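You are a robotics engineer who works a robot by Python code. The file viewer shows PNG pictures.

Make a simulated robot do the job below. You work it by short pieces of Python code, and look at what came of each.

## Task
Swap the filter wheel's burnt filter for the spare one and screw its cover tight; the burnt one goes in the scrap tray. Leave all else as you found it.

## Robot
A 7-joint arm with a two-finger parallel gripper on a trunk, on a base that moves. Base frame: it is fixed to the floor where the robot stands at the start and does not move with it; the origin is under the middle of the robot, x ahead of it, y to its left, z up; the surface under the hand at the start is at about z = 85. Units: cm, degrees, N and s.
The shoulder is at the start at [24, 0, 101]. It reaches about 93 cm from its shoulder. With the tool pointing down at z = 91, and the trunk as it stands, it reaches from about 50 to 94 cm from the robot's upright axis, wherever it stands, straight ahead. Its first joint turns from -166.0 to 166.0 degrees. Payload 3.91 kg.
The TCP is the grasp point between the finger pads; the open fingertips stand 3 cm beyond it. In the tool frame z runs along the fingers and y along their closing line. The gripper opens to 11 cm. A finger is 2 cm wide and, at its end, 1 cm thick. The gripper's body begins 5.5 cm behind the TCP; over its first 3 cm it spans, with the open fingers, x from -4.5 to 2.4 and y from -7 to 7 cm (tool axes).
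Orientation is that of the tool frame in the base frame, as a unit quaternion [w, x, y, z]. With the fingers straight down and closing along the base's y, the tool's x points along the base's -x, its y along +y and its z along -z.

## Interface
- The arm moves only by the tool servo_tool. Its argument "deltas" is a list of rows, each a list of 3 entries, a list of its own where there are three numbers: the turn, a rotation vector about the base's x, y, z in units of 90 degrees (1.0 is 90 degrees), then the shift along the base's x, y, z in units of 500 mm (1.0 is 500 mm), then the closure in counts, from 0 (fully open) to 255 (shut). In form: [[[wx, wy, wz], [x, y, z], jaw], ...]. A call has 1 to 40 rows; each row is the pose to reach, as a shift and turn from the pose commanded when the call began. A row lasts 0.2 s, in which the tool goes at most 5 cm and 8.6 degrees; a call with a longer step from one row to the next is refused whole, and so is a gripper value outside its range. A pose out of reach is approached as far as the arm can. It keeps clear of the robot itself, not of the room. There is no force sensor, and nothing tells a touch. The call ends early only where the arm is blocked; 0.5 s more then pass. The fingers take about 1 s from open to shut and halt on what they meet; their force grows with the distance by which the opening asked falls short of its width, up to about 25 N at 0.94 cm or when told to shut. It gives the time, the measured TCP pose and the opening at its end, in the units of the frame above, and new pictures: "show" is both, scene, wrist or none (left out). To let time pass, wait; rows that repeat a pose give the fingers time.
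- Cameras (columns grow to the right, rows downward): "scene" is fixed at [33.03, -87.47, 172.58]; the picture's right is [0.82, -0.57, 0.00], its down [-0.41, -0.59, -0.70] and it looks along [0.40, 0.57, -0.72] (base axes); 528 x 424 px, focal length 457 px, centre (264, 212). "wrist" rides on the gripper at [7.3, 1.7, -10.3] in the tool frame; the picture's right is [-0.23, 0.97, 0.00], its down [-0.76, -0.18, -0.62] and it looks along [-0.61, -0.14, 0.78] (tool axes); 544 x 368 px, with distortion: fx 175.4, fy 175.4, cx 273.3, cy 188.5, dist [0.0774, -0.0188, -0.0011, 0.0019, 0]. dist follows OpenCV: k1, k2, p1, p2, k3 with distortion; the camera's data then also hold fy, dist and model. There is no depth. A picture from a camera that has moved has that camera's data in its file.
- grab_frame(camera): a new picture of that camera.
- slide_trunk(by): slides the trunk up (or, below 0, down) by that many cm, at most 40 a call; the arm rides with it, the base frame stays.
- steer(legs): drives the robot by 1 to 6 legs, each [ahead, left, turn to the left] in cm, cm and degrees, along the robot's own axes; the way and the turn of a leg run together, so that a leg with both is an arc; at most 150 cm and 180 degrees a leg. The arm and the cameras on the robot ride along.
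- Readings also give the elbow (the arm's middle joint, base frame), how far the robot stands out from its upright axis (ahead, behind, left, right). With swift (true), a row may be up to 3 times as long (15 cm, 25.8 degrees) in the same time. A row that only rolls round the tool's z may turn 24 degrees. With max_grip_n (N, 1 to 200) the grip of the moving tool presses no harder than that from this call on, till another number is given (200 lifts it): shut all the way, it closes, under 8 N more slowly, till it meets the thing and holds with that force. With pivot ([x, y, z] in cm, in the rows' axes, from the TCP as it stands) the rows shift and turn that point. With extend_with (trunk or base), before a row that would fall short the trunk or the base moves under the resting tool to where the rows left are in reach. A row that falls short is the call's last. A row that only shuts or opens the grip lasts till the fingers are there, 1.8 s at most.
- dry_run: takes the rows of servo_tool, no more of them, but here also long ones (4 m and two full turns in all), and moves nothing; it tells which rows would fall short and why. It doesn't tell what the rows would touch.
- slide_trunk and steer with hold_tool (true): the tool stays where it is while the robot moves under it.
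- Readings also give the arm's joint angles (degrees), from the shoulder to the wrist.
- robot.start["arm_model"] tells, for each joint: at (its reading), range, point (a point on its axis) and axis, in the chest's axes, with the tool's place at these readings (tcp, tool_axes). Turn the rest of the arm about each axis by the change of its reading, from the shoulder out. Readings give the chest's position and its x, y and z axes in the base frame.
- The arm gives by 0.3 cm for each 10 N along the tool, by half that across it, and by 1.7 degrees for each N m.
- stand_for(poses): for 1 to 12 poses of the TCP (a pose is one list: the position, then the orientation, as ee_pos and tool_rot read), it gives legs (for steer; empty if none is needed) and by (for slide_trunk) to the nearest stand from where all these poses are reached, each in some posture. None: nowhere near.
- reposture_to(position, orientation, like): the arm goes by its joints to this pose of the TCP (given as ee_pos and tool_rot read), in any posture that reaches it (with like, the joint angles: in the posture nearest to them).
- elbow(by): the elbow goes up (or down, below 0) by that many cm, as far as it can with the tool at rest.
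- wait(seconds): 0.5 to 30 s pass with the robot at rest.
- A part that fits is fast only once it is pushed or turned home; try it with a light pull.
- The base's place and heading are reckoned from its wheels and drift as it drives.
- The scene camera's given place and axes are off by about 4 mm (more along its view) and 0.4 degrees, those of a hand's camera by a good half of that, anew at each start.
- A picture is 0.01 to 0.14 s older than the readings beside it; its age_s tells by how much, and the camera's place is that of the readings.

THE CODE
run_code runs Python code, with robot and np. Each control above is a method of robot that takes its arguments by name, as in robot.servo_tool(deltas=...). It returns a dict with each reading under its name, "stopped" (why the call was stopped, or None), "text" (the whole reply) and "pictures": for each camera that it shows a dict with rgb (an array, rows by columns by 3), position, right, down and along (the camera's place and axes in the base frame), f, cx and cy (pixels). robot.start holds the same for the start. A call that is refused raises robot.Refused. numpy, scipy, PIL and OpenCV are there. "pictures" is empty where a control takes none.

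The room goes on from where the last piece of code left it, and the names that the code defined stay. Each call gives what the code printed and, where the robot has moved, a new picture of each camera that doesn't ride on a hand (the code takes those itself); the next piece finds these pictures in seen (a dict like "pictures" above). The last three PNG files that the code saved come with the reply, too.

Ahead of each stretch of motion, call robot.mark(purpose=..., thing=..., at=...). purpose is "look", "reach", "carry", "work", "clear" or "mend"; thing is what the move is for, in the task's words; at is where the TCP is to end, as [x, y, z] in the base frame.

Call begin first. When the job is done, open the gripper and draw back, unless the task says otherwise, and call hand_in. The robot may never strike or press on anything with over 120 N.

Request:
begin()

```text
The code runs in /workdir/runs/start0.
time_s: 0.0
ee_pos: [54.73, -9.6, 110.66]
tool_rot: [0.0, 0.0, 1.0, 0.0]
finger_gap: 10.99
joint angles: [-44.8, 107.4, 49.6, 116.1, 53.3, 115.1, 93.8]
elbow: [49.96, 21.74, 113.92]
trunk travel left (down, up): [-52.5, 15.7]
robot x, y, heading: [0.18, 0.23, -0.1]
stands out: [59.7, 34.0, 34.0, 34.0]
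chest position: [14.0, -0.04, 101.03]
chest axes: [[1.0, 0.0, 0.0], [0.0, 1.0, 0.0], [0.0, 0.0, 1.0]]
at 0 s; pictures: scene
```

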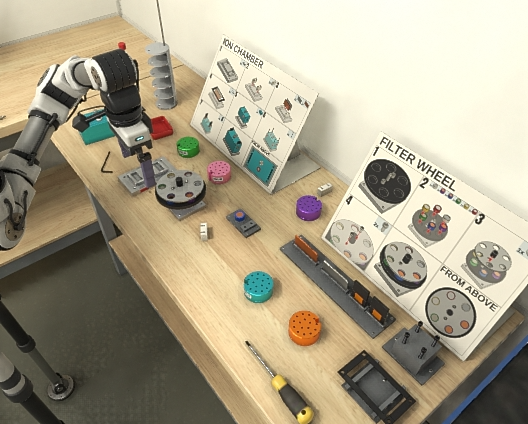

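```python
from PIL import Image
import cv2, json
print({k:v for k,v in robot.start.items() if k not in('pictures',)})
def save(img,name,scale=1,box=None):
    im=Image.fromarray(img)
    if box: im=im.crop(box)
    if scale!=1: im=im.resize((int(im.width*scale),int(im.height*scale)),Image.LANCZOS)
    im.save(name)
s=robot.grab_frame(camera='scene'); w=robot.grab_frame(camera='wrist')
print(s.keys()); print(s['text']); print(w['text'])
S0=s['pictures']['scene']; W0=w['pictures']['wrist']
print({k:v for k,v in W0.items() if k!='rgb'})
save(S0['rgb'],'a.png',5,(60,90,280,260))
save(S0['rgb'],'b.png',5,(310,120,528,370))
save(W0['rgb'],'c.png',2.5)
```

```text
{'stopped': None, 'text': 'time_s: 0.0\nee_pos: [54.73, -9.6, 110.66]\ntool_rot: [0.0, 0.0, 1.0, 0.0]\nfinger_gap: 10.99\njoint angles: [-44.8, 107.4, 49.6, 116.1, 53.3, 115.1, 93.8]\nelbow: [49.96, 21.74, 113.92]\ntrunk travel left (down, up): [-52.5, 15.7]\nrobot x, y, heading: [0.18, 0.23, -0.1]\nstands out: [59.7, 34.0, 34.0, 34.0]\nchest position: [14.0, -0.04, 101.03]\nchest axes: [[1.0, 0.0, 0.0], [0.0, 1.0, 0.0], [0.0, 0.0, 1.0]]', 'time_s': 0.0, 'ee_pos': [54.73, -9.6, 110.66], 'tool_rot': [0.0, 0.0, 1.0, 0.0], 'finger_gap': 10.99, 'joint angles': [-44.8, 107.4, 49.6, 116.1, 53.3, 115.1, 93.8], 'elbow': [49.96, 21.74, 113.92], 'trunk travel left (down, up)': [-52.5, 15.7], 'robot x, y, heading': [0.18, 0.23, -0.1], 'stands out': [59.7, 34.0, 34.0, 34.0], 'chest position': [14.0, -0.04, 101.03], 'chest axes': [[1.0, 0.0, 0.0], [0.0, 1.0, 0.0], [0.0, 0.0, 1.0]], 'arm_model': {'at': [-44.82, 107.42, 49.58, 116.09, 53.32, 115.08, 93.84], 'range': [[-164.0, 164.0], [-66.0, 124.0], [-147.0, 147.0], [2.0, 147.0], [-164.0, 164.0], [-115.0, 115.0], [-172.0, 172.0]], 'point': [[10.0, 0.0, 10.0], [10.0, 0.0, 0.0], [17.31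, 7.26, 3.23], [35.77, 21.82, 12.96], [39.23, 12.49, 19.75], [40.71, -9.63, 30.13], [40.71, -9.63, 23.13]], 'axis': [[0.0, 0.0, -1.0], [0.7049, -0.7093, 0.0], [0.6768, 0.6725, 0.2994], [0.6187, -0.2993, -0.7263], [0.0605, -0.9037, 0.424], [0.9978, 0.0669, 0.0001], [0.0001, -0.0001, -1.0]], 'slides': [False, False, False, False, False, False, False], 'tcp': [40.72, -9.63, 9.63], 'tool_axes': [[-1.0, 0.0001, -0.0001], [0.0001, 1.0, -0.0001], [0.0001, -0.0001, -1.0]]}}
dict_keys(['stopped', 'text', 'taken', 'pictures'])
taken
taken
{'position': array([ 47.36,  -7.69, 120.85]), 'right': array([0.2281, 0.9736, 0.0016]), 'down': array([ 0.7613, -0.1793,  0.6232]), 'along': array([ 0.6069, -0.141 , -0.7821]), 'f': 175.4, 'cx': 273.3, 'cy': 188.5, 'fy': 175.4, 'dist': array([ 0.0774, -0.0188, -0.0011,  0.0019,  0.    ]), 'model': 'radial', 'age_s': 0.049}
at 0 s; pictures: a.png, b.png, c.png
```

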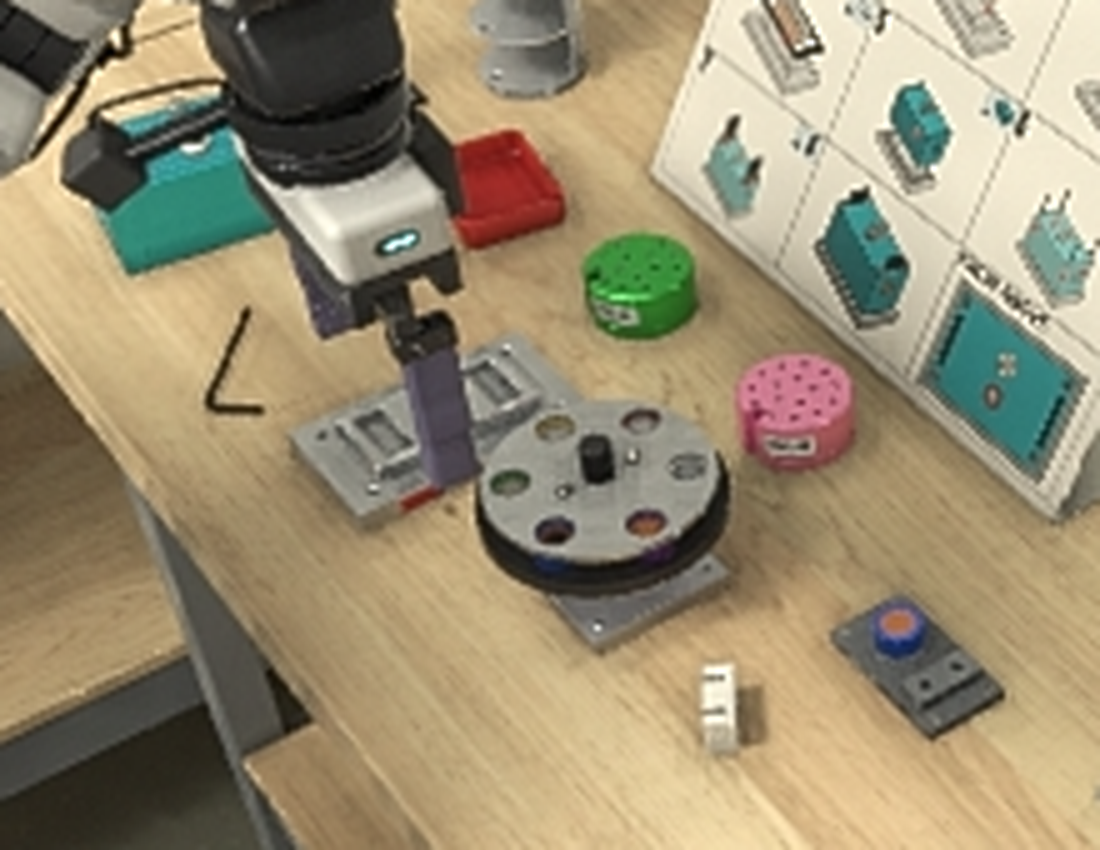

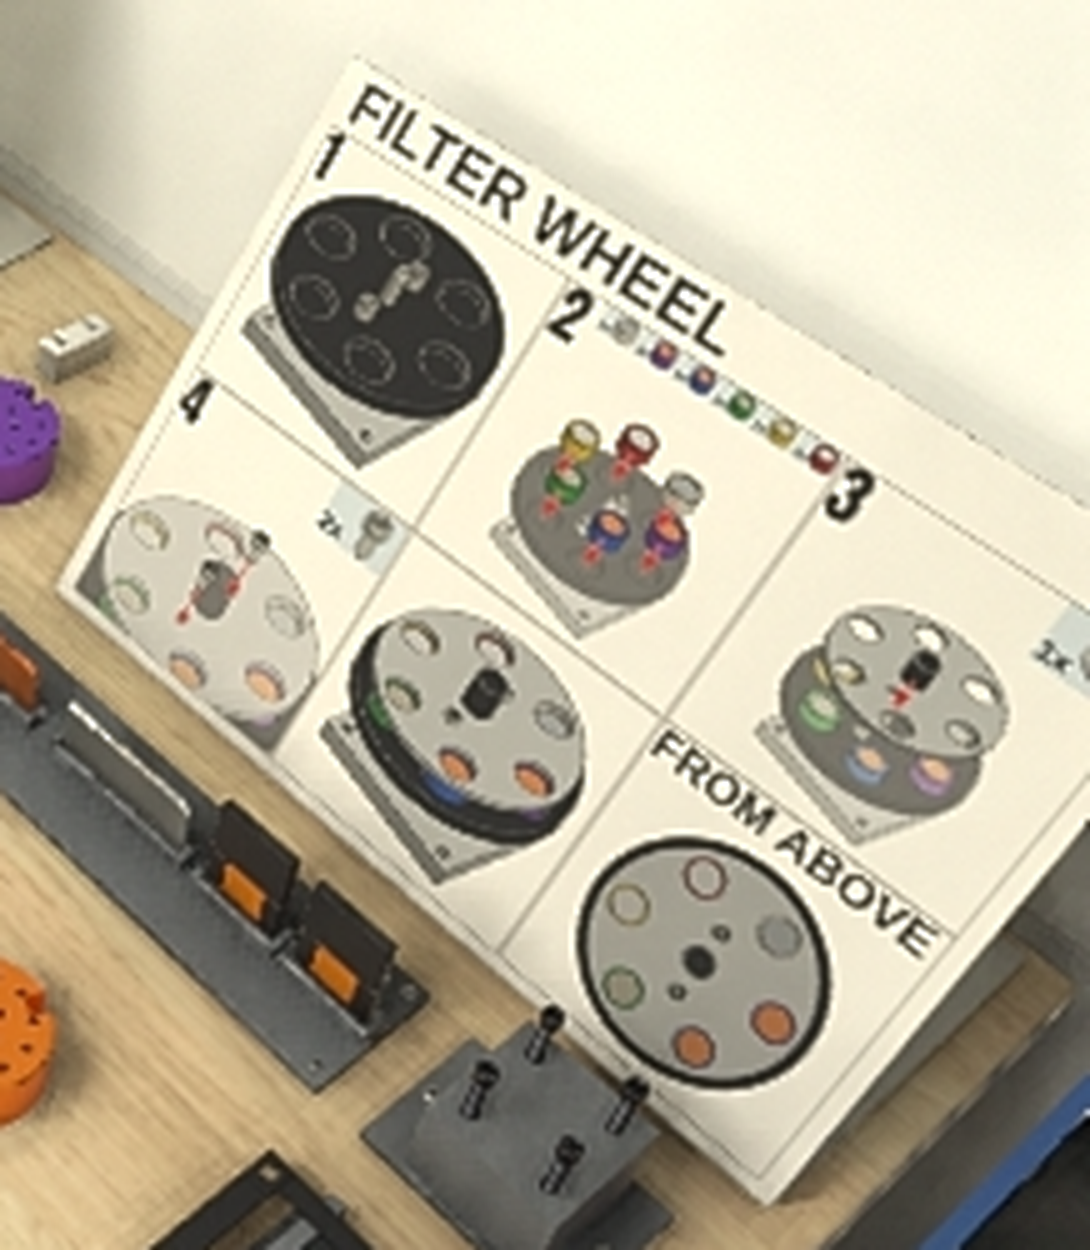

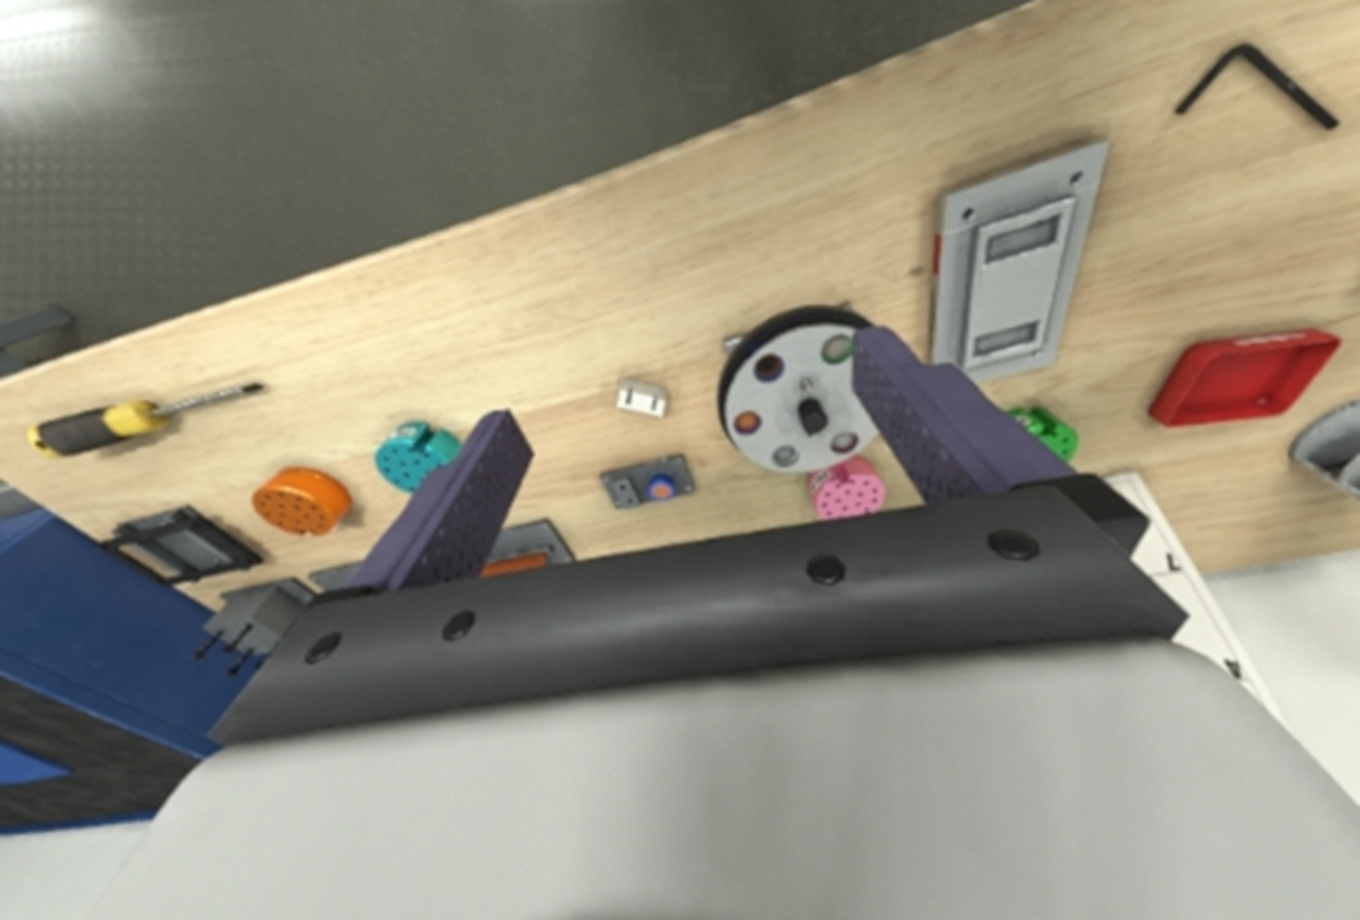

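```python
def ray(P,u,v):
    if 'dist' in P and P.get('dist') is not None:
        K=np.array([[P['f'],0,P['cx']],[0,P.get('fy',P['f']),P['cy']],[0,0,1]])
        p=cv2.undistortPointsIter(np.array([[[u,v]]],float),K,np.array(P['dist'],float),None,None,(3,100,1e-9))[0,0]
    else:
        p=np.array([(u-P['cx'])/P['f'],(v-P['cy'])/P['f']])
    d=p[0]*np.array(P['right'])+p[1]*np.array(P['down'])+np.array(P['along'])
    return np.array(P['position'],float),d/np.linalg.norm(d)
def onz(P,u,v,z):
    o,d=ray(P,u,v); return o+d*(z-o[2])/d[2]
def proj(P,X):
    X=np.atleast_2d(np.array(X,float))-np.array(P['position'])
    c=np.stack([X@np.array(P['right']),X@np.array(P['down']),X@np.array(P['along'])],1)
    x=c[:,0]/c[:,2]; y=c[:,1]/c[:,2]
    if P.get('dist') is not None:
        k1,k2,p1,p2,k3=P['dist']; r2=x*x+y*y; f=1+k1*r2+k2*r2**2+k3*r2**3
        x,y=x*f+2*p1*x*y+p2*(r2+2*x*x), y*f+p1*(r2+2*y*y)+2*p2*x*y
    return np.stack([P['cx']+P['f']*x,P['cy']+P.get('fy',P['f'])*y],1)
def tri(*obs):
    A=np.zeros((3,3));b=np.zeros(3);R=[]
    for P,u,v in obs:
        o,d=ray(P,u,v); M=np.eye(3)-np.outer(d,d); A+=M;b+=M@o;R.append((o,M))
    X=np.linalg.solve(A,b); return X.round(2),[round(np.linalg.norm(M@(X-o)),2) for o,M in R]
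from PIL import ImageDraw
def zoom(P,name,box,scale,grid=10,marks=None):
    im=Image.fromarray(P['rgb']).crop(box); im=im.resize((im.width*scale,im.height*scale),Image.BICUBIC)
    d=ImageDraw.Draw(im)
    if grid:
        for x in range((box[0]//grid+1)*grid,box[2],grid):
            X=(x-box[0]+.5)*scale; d.line([(X,0),(X,8)],fill=(255,0,0)); d.text((X+2,8),str(x),fill=(255,0,0))
        for y in range((box[1]//grid+1)*grid,box[3],grid):
            Y=(y-box[1]+.5)*scale; d.line([(0,Y),(8,Y)],fill=(255,0,0)); d.text((10,Y-5),str(y),fill=(255,0,0))
    if marks is not None:
        for u,v in marks:
            X=(u-box[0]+.5)*scale;Y=(v-box[1]+.5)*scale
            d.ellipse([X-1.5,Y-1.5,X+1.5,Y+1.5],fill=(0,255,255))
    im.save(name)
zoom(S0,'a.png',(145,160,270,250),10)
zoom(W0,'b.png',(230,110,370,215),9)
zoom(S0,'c.png',(235,330,330,424),10)
print({k:v for k,v in S0.items() if k!='rgb'})
```

```text
{'position': array([ 33.03, -87.47, 172.58]), 'right': array([ 0.821 , -0.5709,  0.    ]), 'down': array([-0.4104, -0.5902, -0.6952]), 'along': array([ 0.3969,  0.5708, -0.7188]), 'f': 457.2, 'cx': 264.0, 'cy': 212.0, 'age_s': 0.097}
at 0 s; pictures: a.png, b.png, c.png
```

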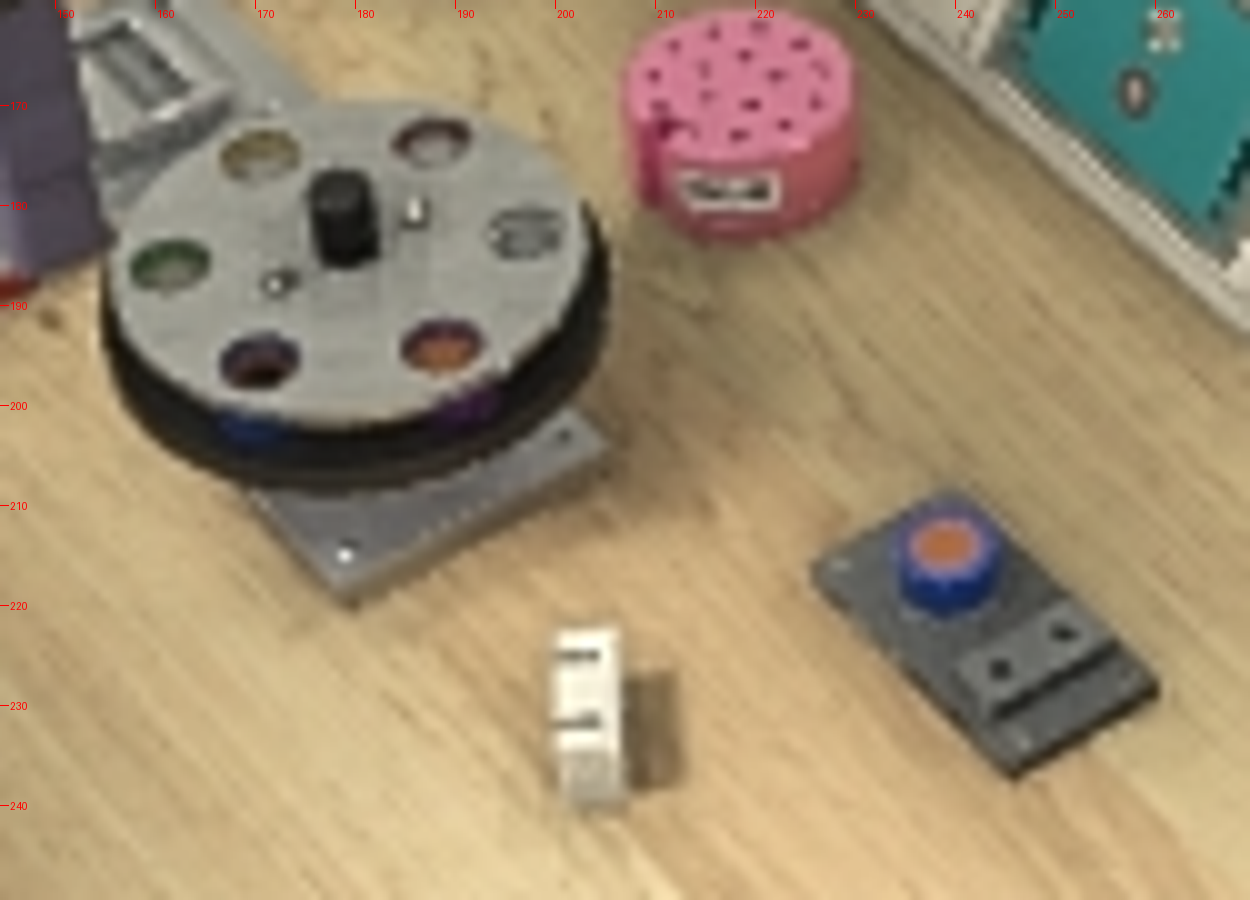

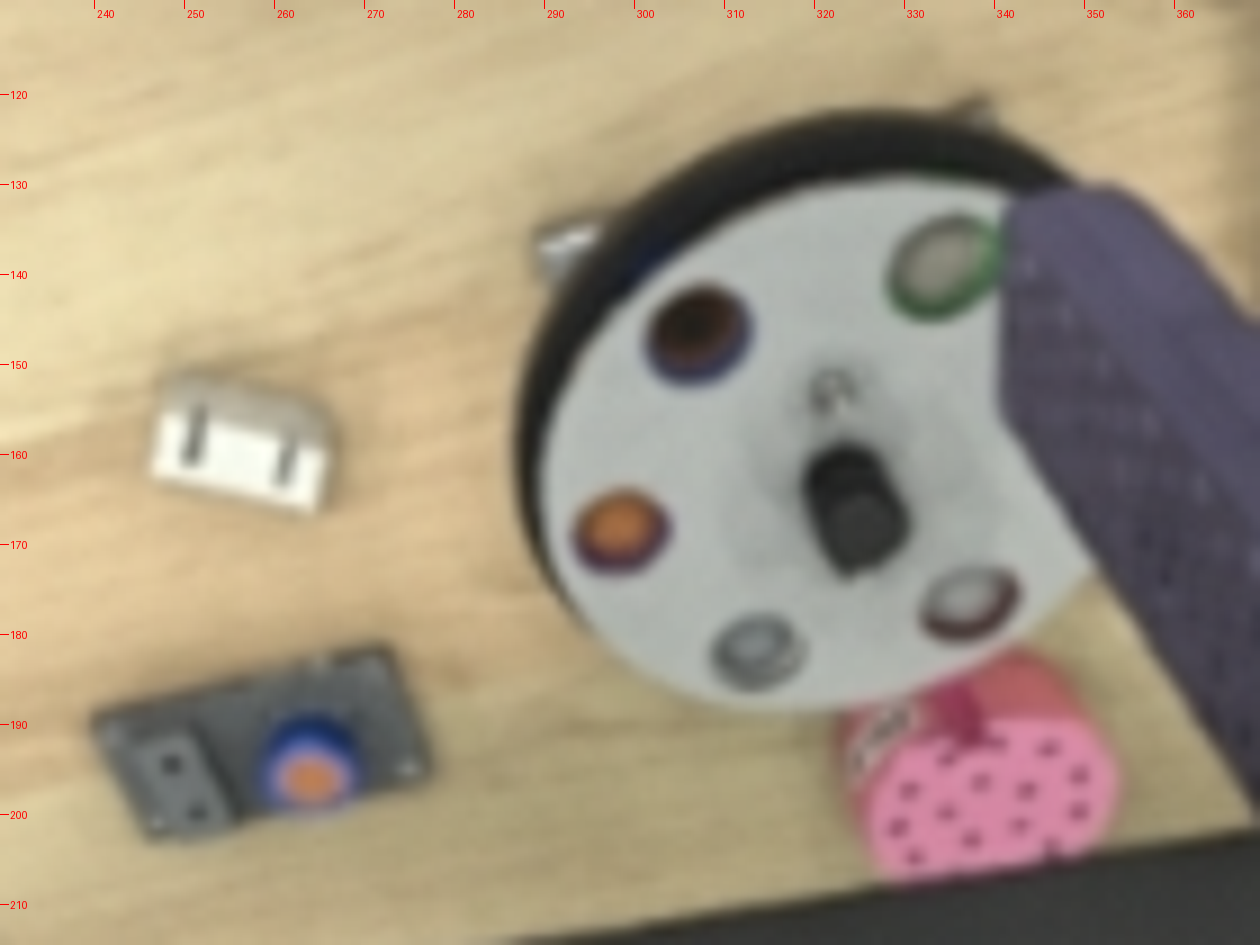

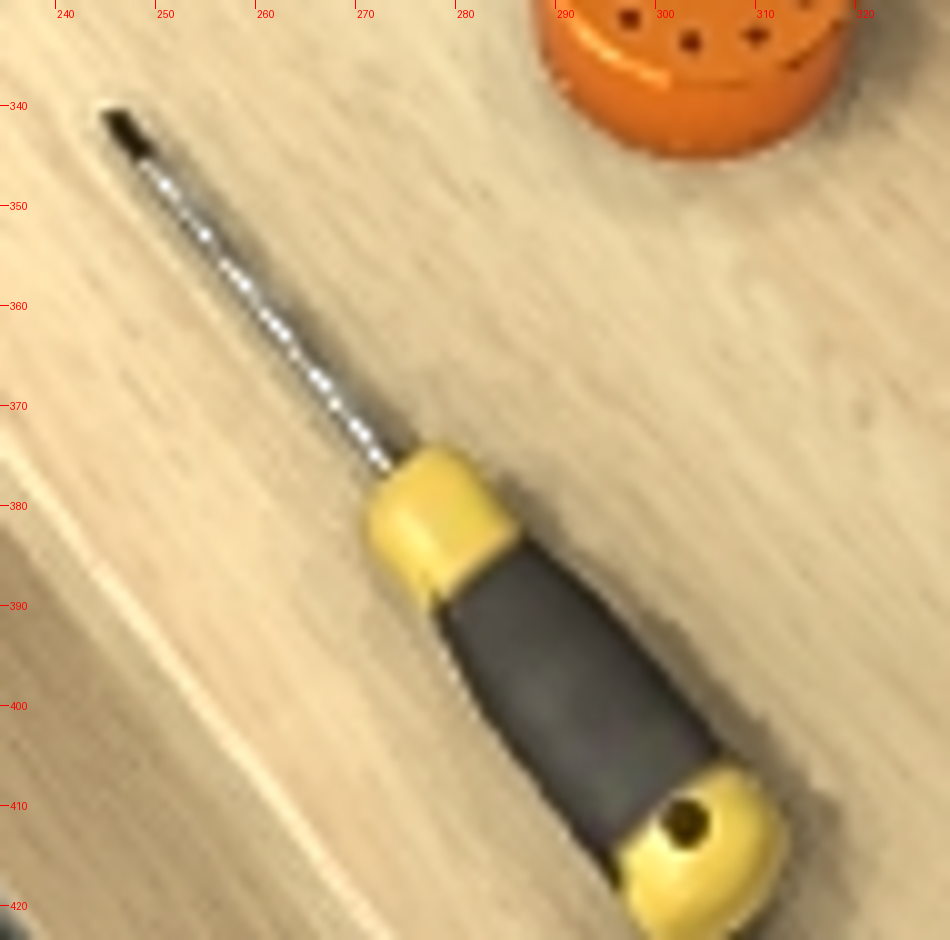

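```python
def a(x,y): return (145+x/10-.5,160+y/10-.5)
def b(x,y): return (230+x/9-.5,110+y/9-.5)
pts={'knobtop':(a(340,190),b(862,520)),'screwA':(a(280,280),b(835,392)),'blue':(a(260,361),b(697,335)),'purple':(a(442,345),b(621,530)),'grey':(a(526,232),b(757,652)),'red':(a(433,141),b(970,603)),'green':(a(170,264),b(945,267)),
'spare':(a(945,546),b(311,778)),'h1':(a(1001,669),b(172,764)),'h2':(a(1063,633),b(198,812)),'basescrew':(a(346,553),b(560,248)),'pinkhole':(a(750,103),b(1027,790)),
'hc1':(a(1013,772),b(92,717)),'hc2':(a(812,570),b(390,650))}
for k,(p,q) in pts.items(): print(k,tri((S0,*p),(W0,*q)))
print('key',tri((S0,60+210/5,90+405/5),(W0,1243/2.5,48/2.5)),tri((S0,60+247/5,90+308/5),(W0,1333/2.5,126/2.5)),tri((S0,60+262/5,90+410/5),(W0,1179/2.5,112/2.5)))
print('driver tip',tri((S0,245.5,340.7),(W0,262/2.5,387/2.5)))
zoom(W0,'a.png',(440,0,544,200),6)
zoom(S0,'b.png',(75,100,185,200),10)
zoom(S0,'c.png',(325,190,440,300),10)
```

```text
knobtop (array([65.37, -2.55, 94.05]), [np.float64(0.19), np.float64(0.19)])
screwA (array([63.43, -2.58, 92.08]), [np.float64(0.32), np.float64(0.32)])
blue (array([61.61, -5.07, 92.08]), [np.float64(0.29), np.float64(0.29)])
purple (array([65.69, -7.12, 92.05]), [np.float64(0.29), np.float64(0.29)])
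grey (array([69.48, -4.65, 92.16]), [np.float64(0.3), np.float64(0.3)])
red (array([69.17, -0.11, 92.22]), [np.float64(0.3), np.float64(0.3)])
green (array([61.34, -0.46, 92.1 ]), [np.float64(0.3), np.float64(0.3)])
spare (array([ 74.67, -16.56,  87.44]), [np.float64(0.33), np.float64(0.33)])
h1 (array([ 73.86, -20.43,  86.71]), [np.float64(0.34), np.float64(0.34)])
h2 (array([ 75.83, -20.28,  86.69]), [np.float64(0.31), np.float64(0.31)])
basescrew (array([61.91, -7.25, 86.45]), [np.float64(0.06), np.float64(0.06)])
pinkhole (array([80.29,  2.74, 86.45]), [np.float64(0.58), np.float64(0.58)])
hc1 (array([ 72.75, -22.58,  85.41]), [np.float64(0.28), np.float64(0.28)])
hc2 (array([ 72.26, -13.72,  85.51]), [np.float64(0.32), np.float64(0.32)])
key (array([52.79, 25.39, 82.85]), [np.float64(0.25), np.float64(0.25)]) (array([57.76, 30.85, 84.61]), [np.float64(0.38), np.float64(0.38)]) (array([55.05, 22.28, 83.65]), [np.float64(0.31), np.float64(0.31)])
driver tip (array([ 57.06, -46.77,  85.7 ]), [np.float64(0.44), np.float64(0.44)])
at 0 s; pictures: a.png, b.png, c.png
```

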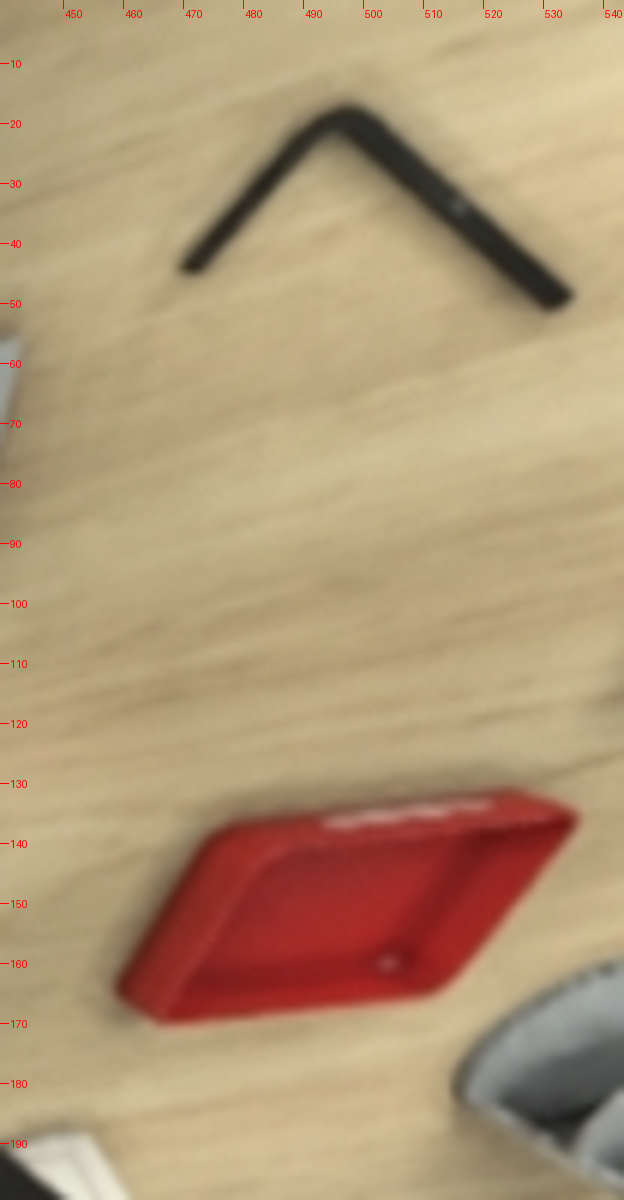

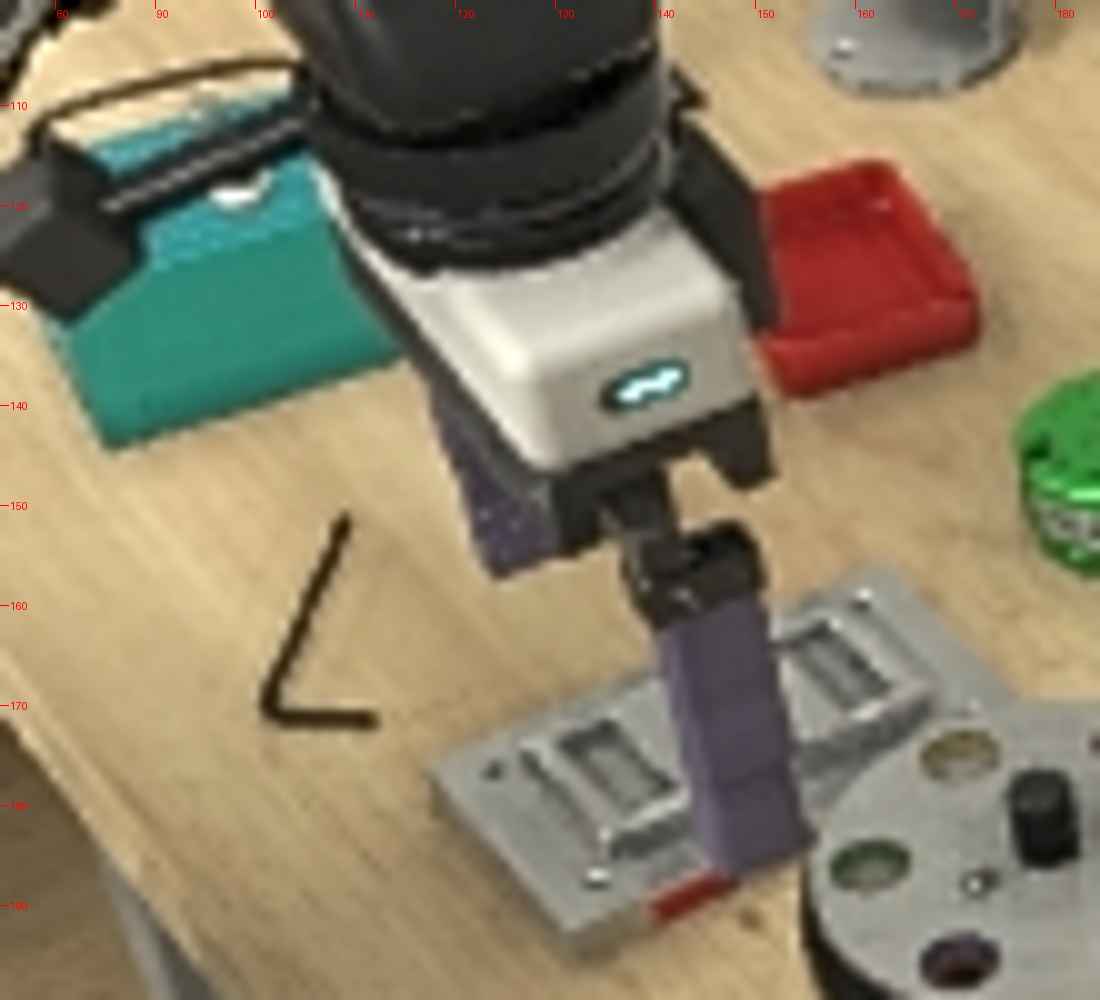

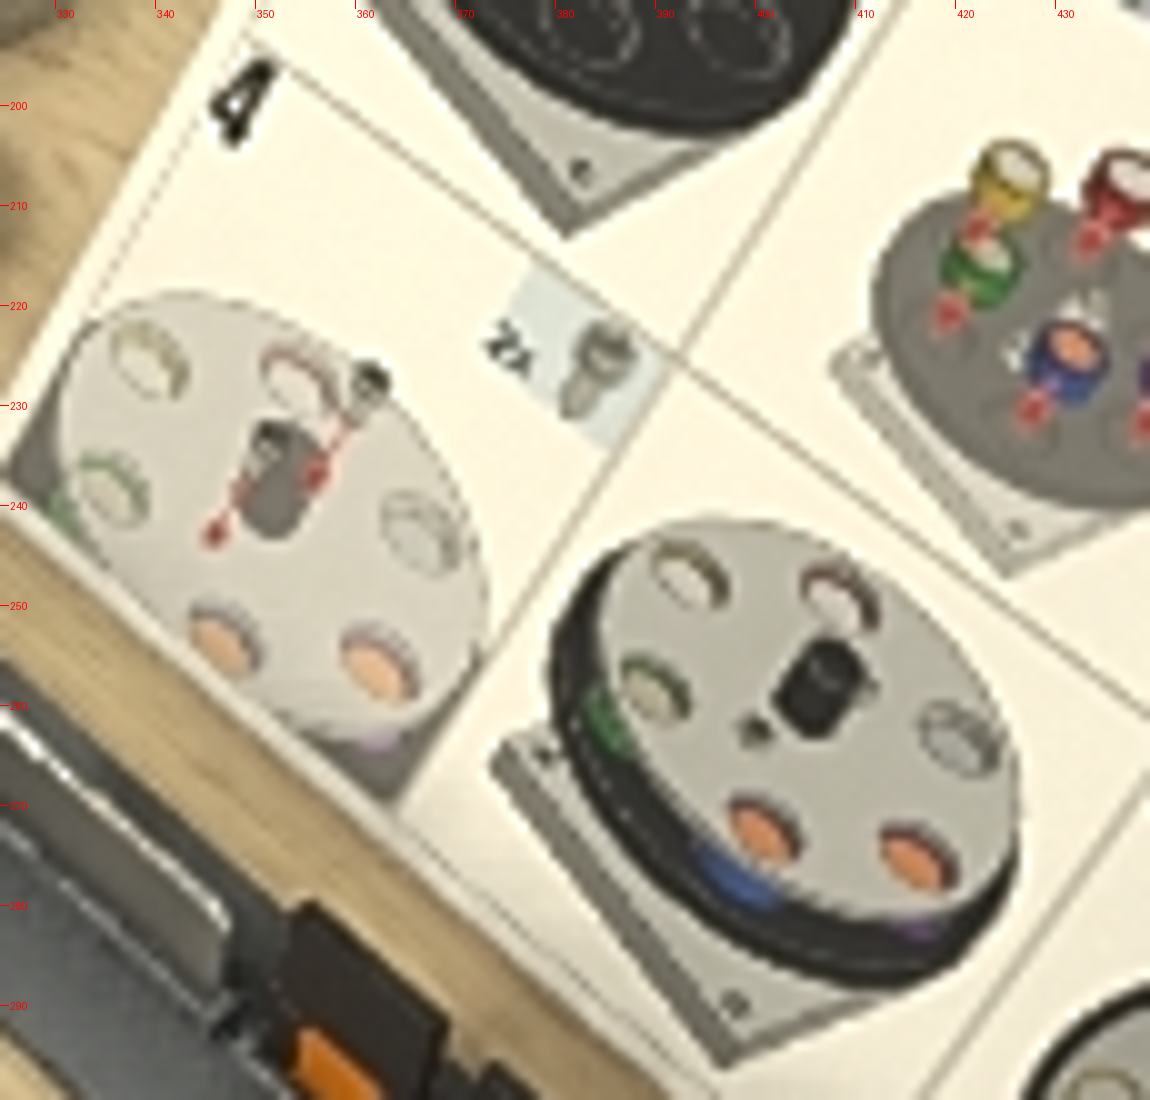

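```python
zoom(S0,'a.png',(90,0,210,130),9)
zoom(S0,'b.png',(270,225,460,424),6)
zoom(W0,'c.png',(0,130,240,290),6)
```

```text
at 0 s; pictures: a.png, b.png, c.png
```

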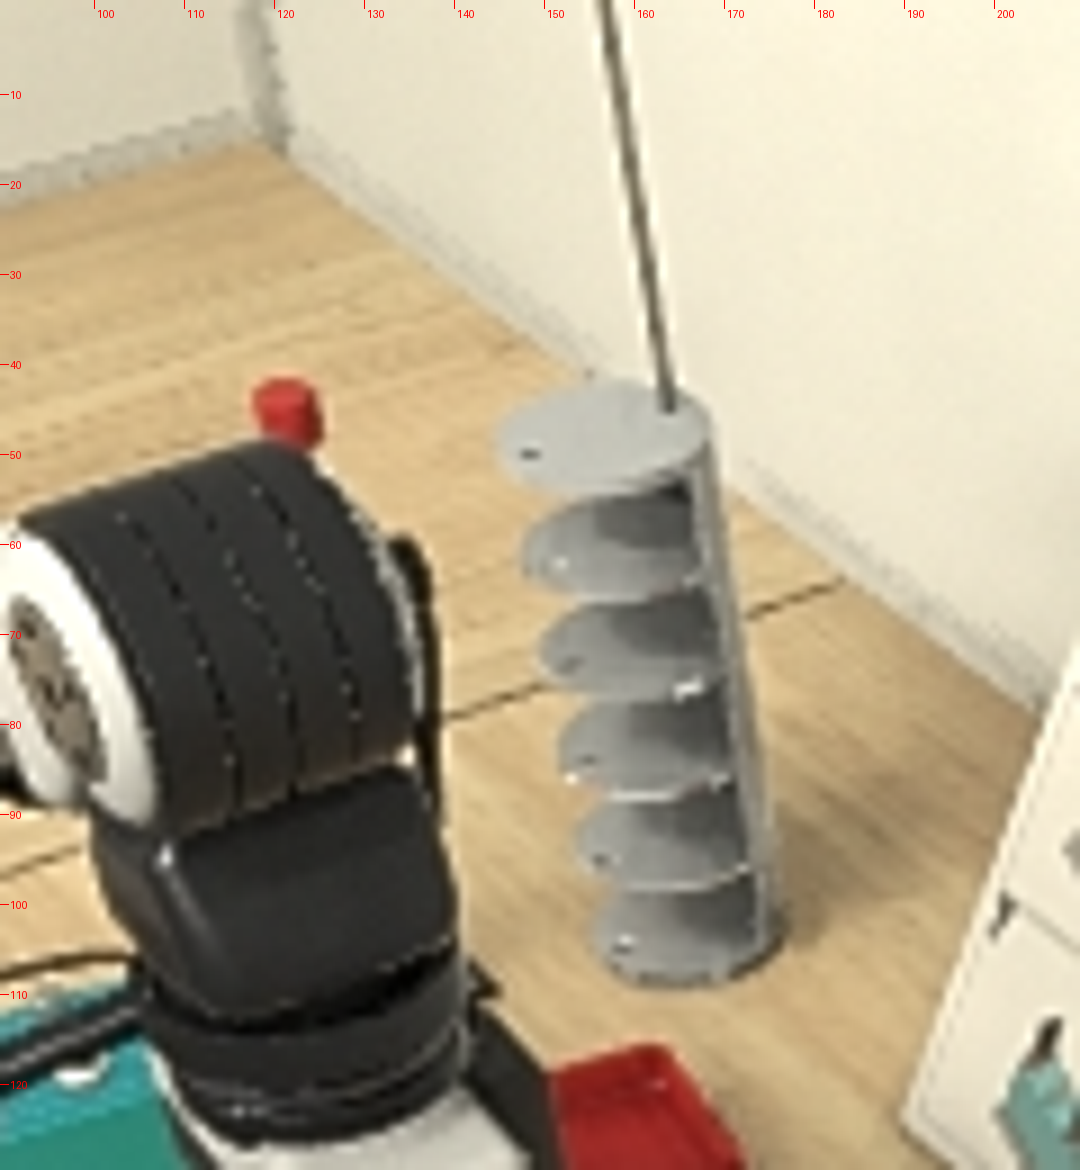

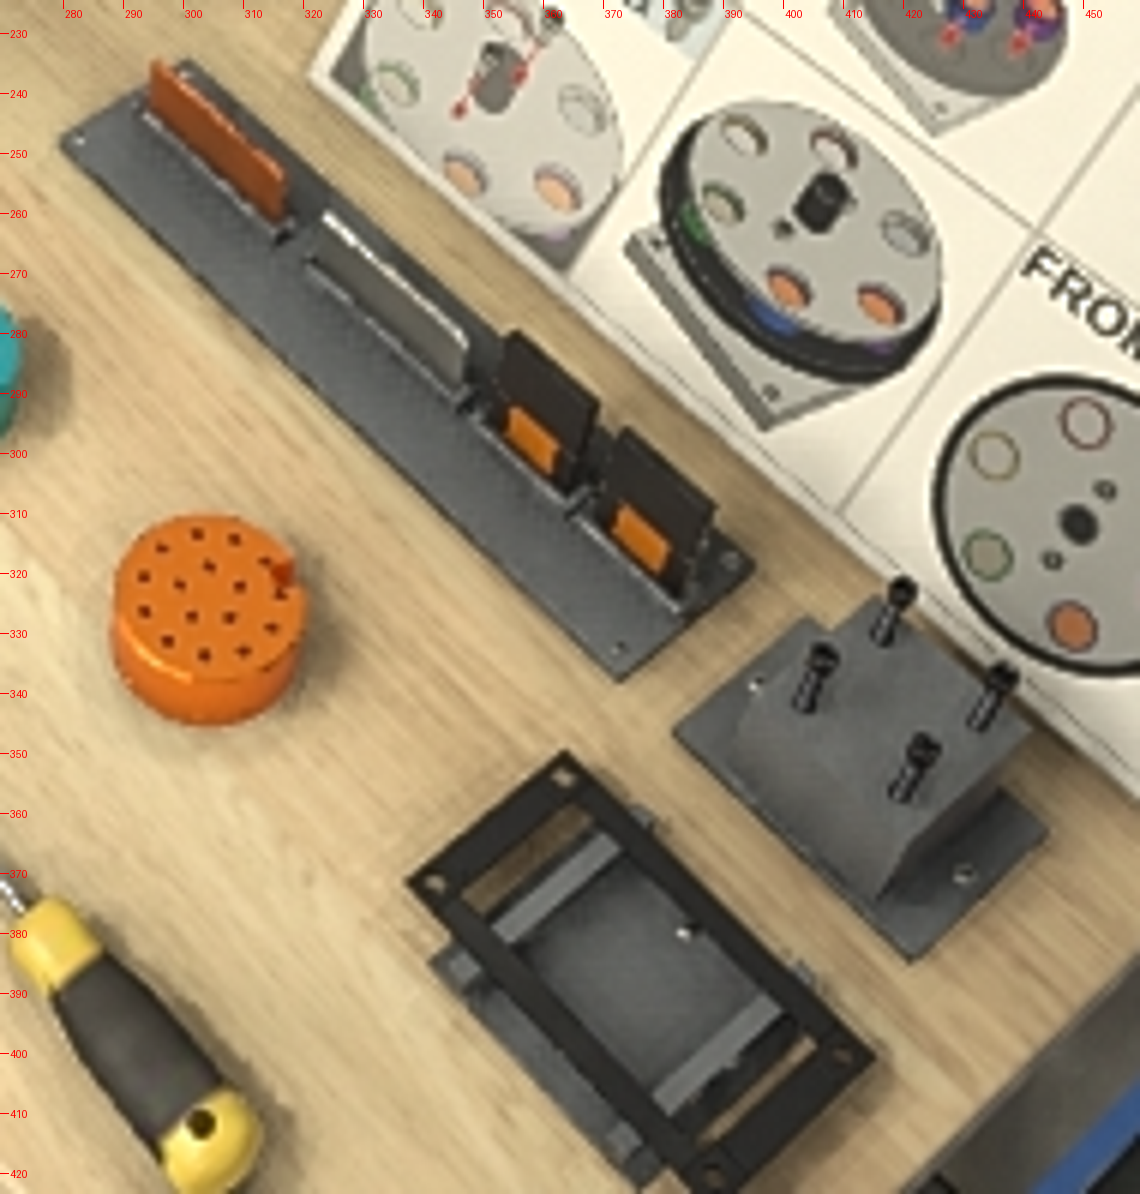

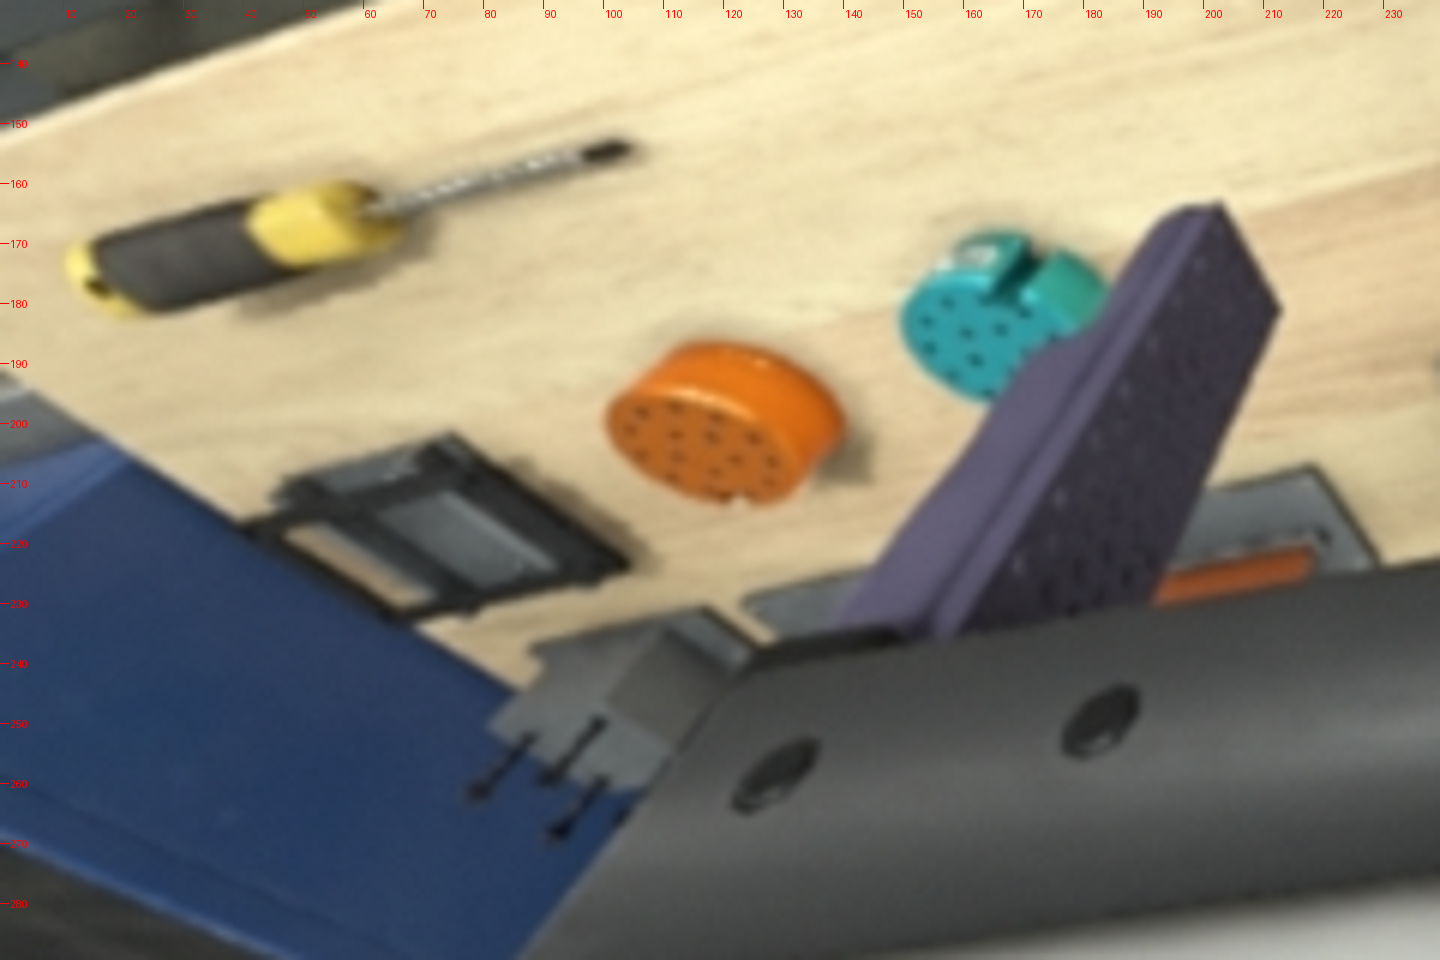

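```python
from scipy.spatial.transform import Rotation as Rot, Slerp
R0=Rot.from_matrix(np.diag([-1.,1,-1]))
def Ryaw(y): return Rot.from_euler('z',y,degrees=True)*R0
def q2R(q): return Rot.from_quat([q[1],q[2],q[3],q[0]])
def R2q(R):
    q=R.as_quat(); return [q[3],q[0],q[1],q[2]]
def cnt(gap): return float(np.clip(255*(1-gap/11.0),0,255))
class St: pass
st=St(); st.p=np.array(robot.start['ee_pos'],float); st.R=R0; st.jaw=0.; st.last=robot.start
LOG=[]
def rows_abs(poses):
    return [[list(map(float,(R*st.R.inv()).as_rotvec(degrees=True)/90)),list(map(float,(np.array(p)-st.p)/50)),int(round(j))] for p,R,j in poses]
def rep(r):
    R=q2R(r['tool_rot']); e=(R*R0.inv()).as_euler('xyz',degrees=True)
    print('t',r['time_s'],'pos',r['ee_pos'],'err',(np.array(r['ee_pos'])-st.p).round(2),'rpy',e.round(2),'rerr',(R*st.R.inv()).as_rotvec(degrees=True).round(2),'gap',r['finger_gap'],'stop',r['stopped'],'q',r['joint angles'])
def send(poses,show=None,quiet=False,**kw):
    if show: kw['show']=show
    r=robot.servo_tool(deltas=rows_abs(poses),**kw)
    st.p=np.array(poses[-1][0],float); st.R=poses[-1][1]; st.jaw=poses[-1][2]; st.last=r
    LOG.append((st.p.copy(),st.R,r['ee_pos'],r['tool_rot'],r['finger_gap']))
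    if not quiet or r['stopped']: rep(r)
    if r['stopped']: print(r['text'])
    return r
def seg(p0,Ra,j0,p1,Rb,j1,v=3.0,w=7.0,n=None,ease=True):
    p0=np.array(p0,float);p1=np.array(p1,float); rv=(Rb*Ra.inv()).as_rotvec(degrees=True)
    k=1.4 if ease else 1
    if n is None: n=int(max(1,np.ceil(k*np.linalg.norm(p1-p0)/v),np.ceil(k*np.linalg.norm(rv)/w)))
    out=[]
    for i in range(1,n+1):
        s=i/n
        if ease: s=0.25*s+0.75*(3*s*s-2*s**3)
        out.append((p0+(p1-p0)*s,Rot.from_rotvec(rv*s,degrees=True)*Ra,j0+(j1-j0)*s))
    return out
def go(p=None,R=None,jaw=None,v=3.0,w=7.0,n=None,**kw):
    p=st.p if p is None else p; R=st.R if R is None else R; jaw=st.jaw if jaw is None else jaw
    return send(seg(st.p,st.R,st.jaw,p,R,jaw,v,w,n),**kw)
def pics():
    s=robot.grab_frame(camera='scene')['pictures']['scene']; w=robot.grab_frame(camera='wrist')['pictures']['wrist']
    w=dict(w); w['ee']=np.array(st.last['ee_pos']); w['q']=st.last['tool_rot']; w['gap']=st.last['finger_gap']
    return s,w
robot.mark(purpose='look',thing="the cover's screws",at=[64.5,-2.6,99.5])
r=go([64.5,-2.6,99.5],R0,cnt(4))
S1,W1=pics()
zoom(W1,'a.png',(190,70,370,230),7)
zoom(S1,'b.png',(40,20,240,220),6)
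save(W1['rgb'],'c.png',2.5)
```

```text
t 2.0 pos [64.52, -2.63, 99.44] err [ 0.02 -0.03 -0.06] rpy [ 0.34  0.11 -0.11] rerr [ 0.34  0.11 -0.11] gap 3.96 stop None q [-56.6, 104.7, 69.5, 114.7, 67.7, 102.0, 117.0]
at 2 s; pictures: scene, a.png, b.png, c.png
```

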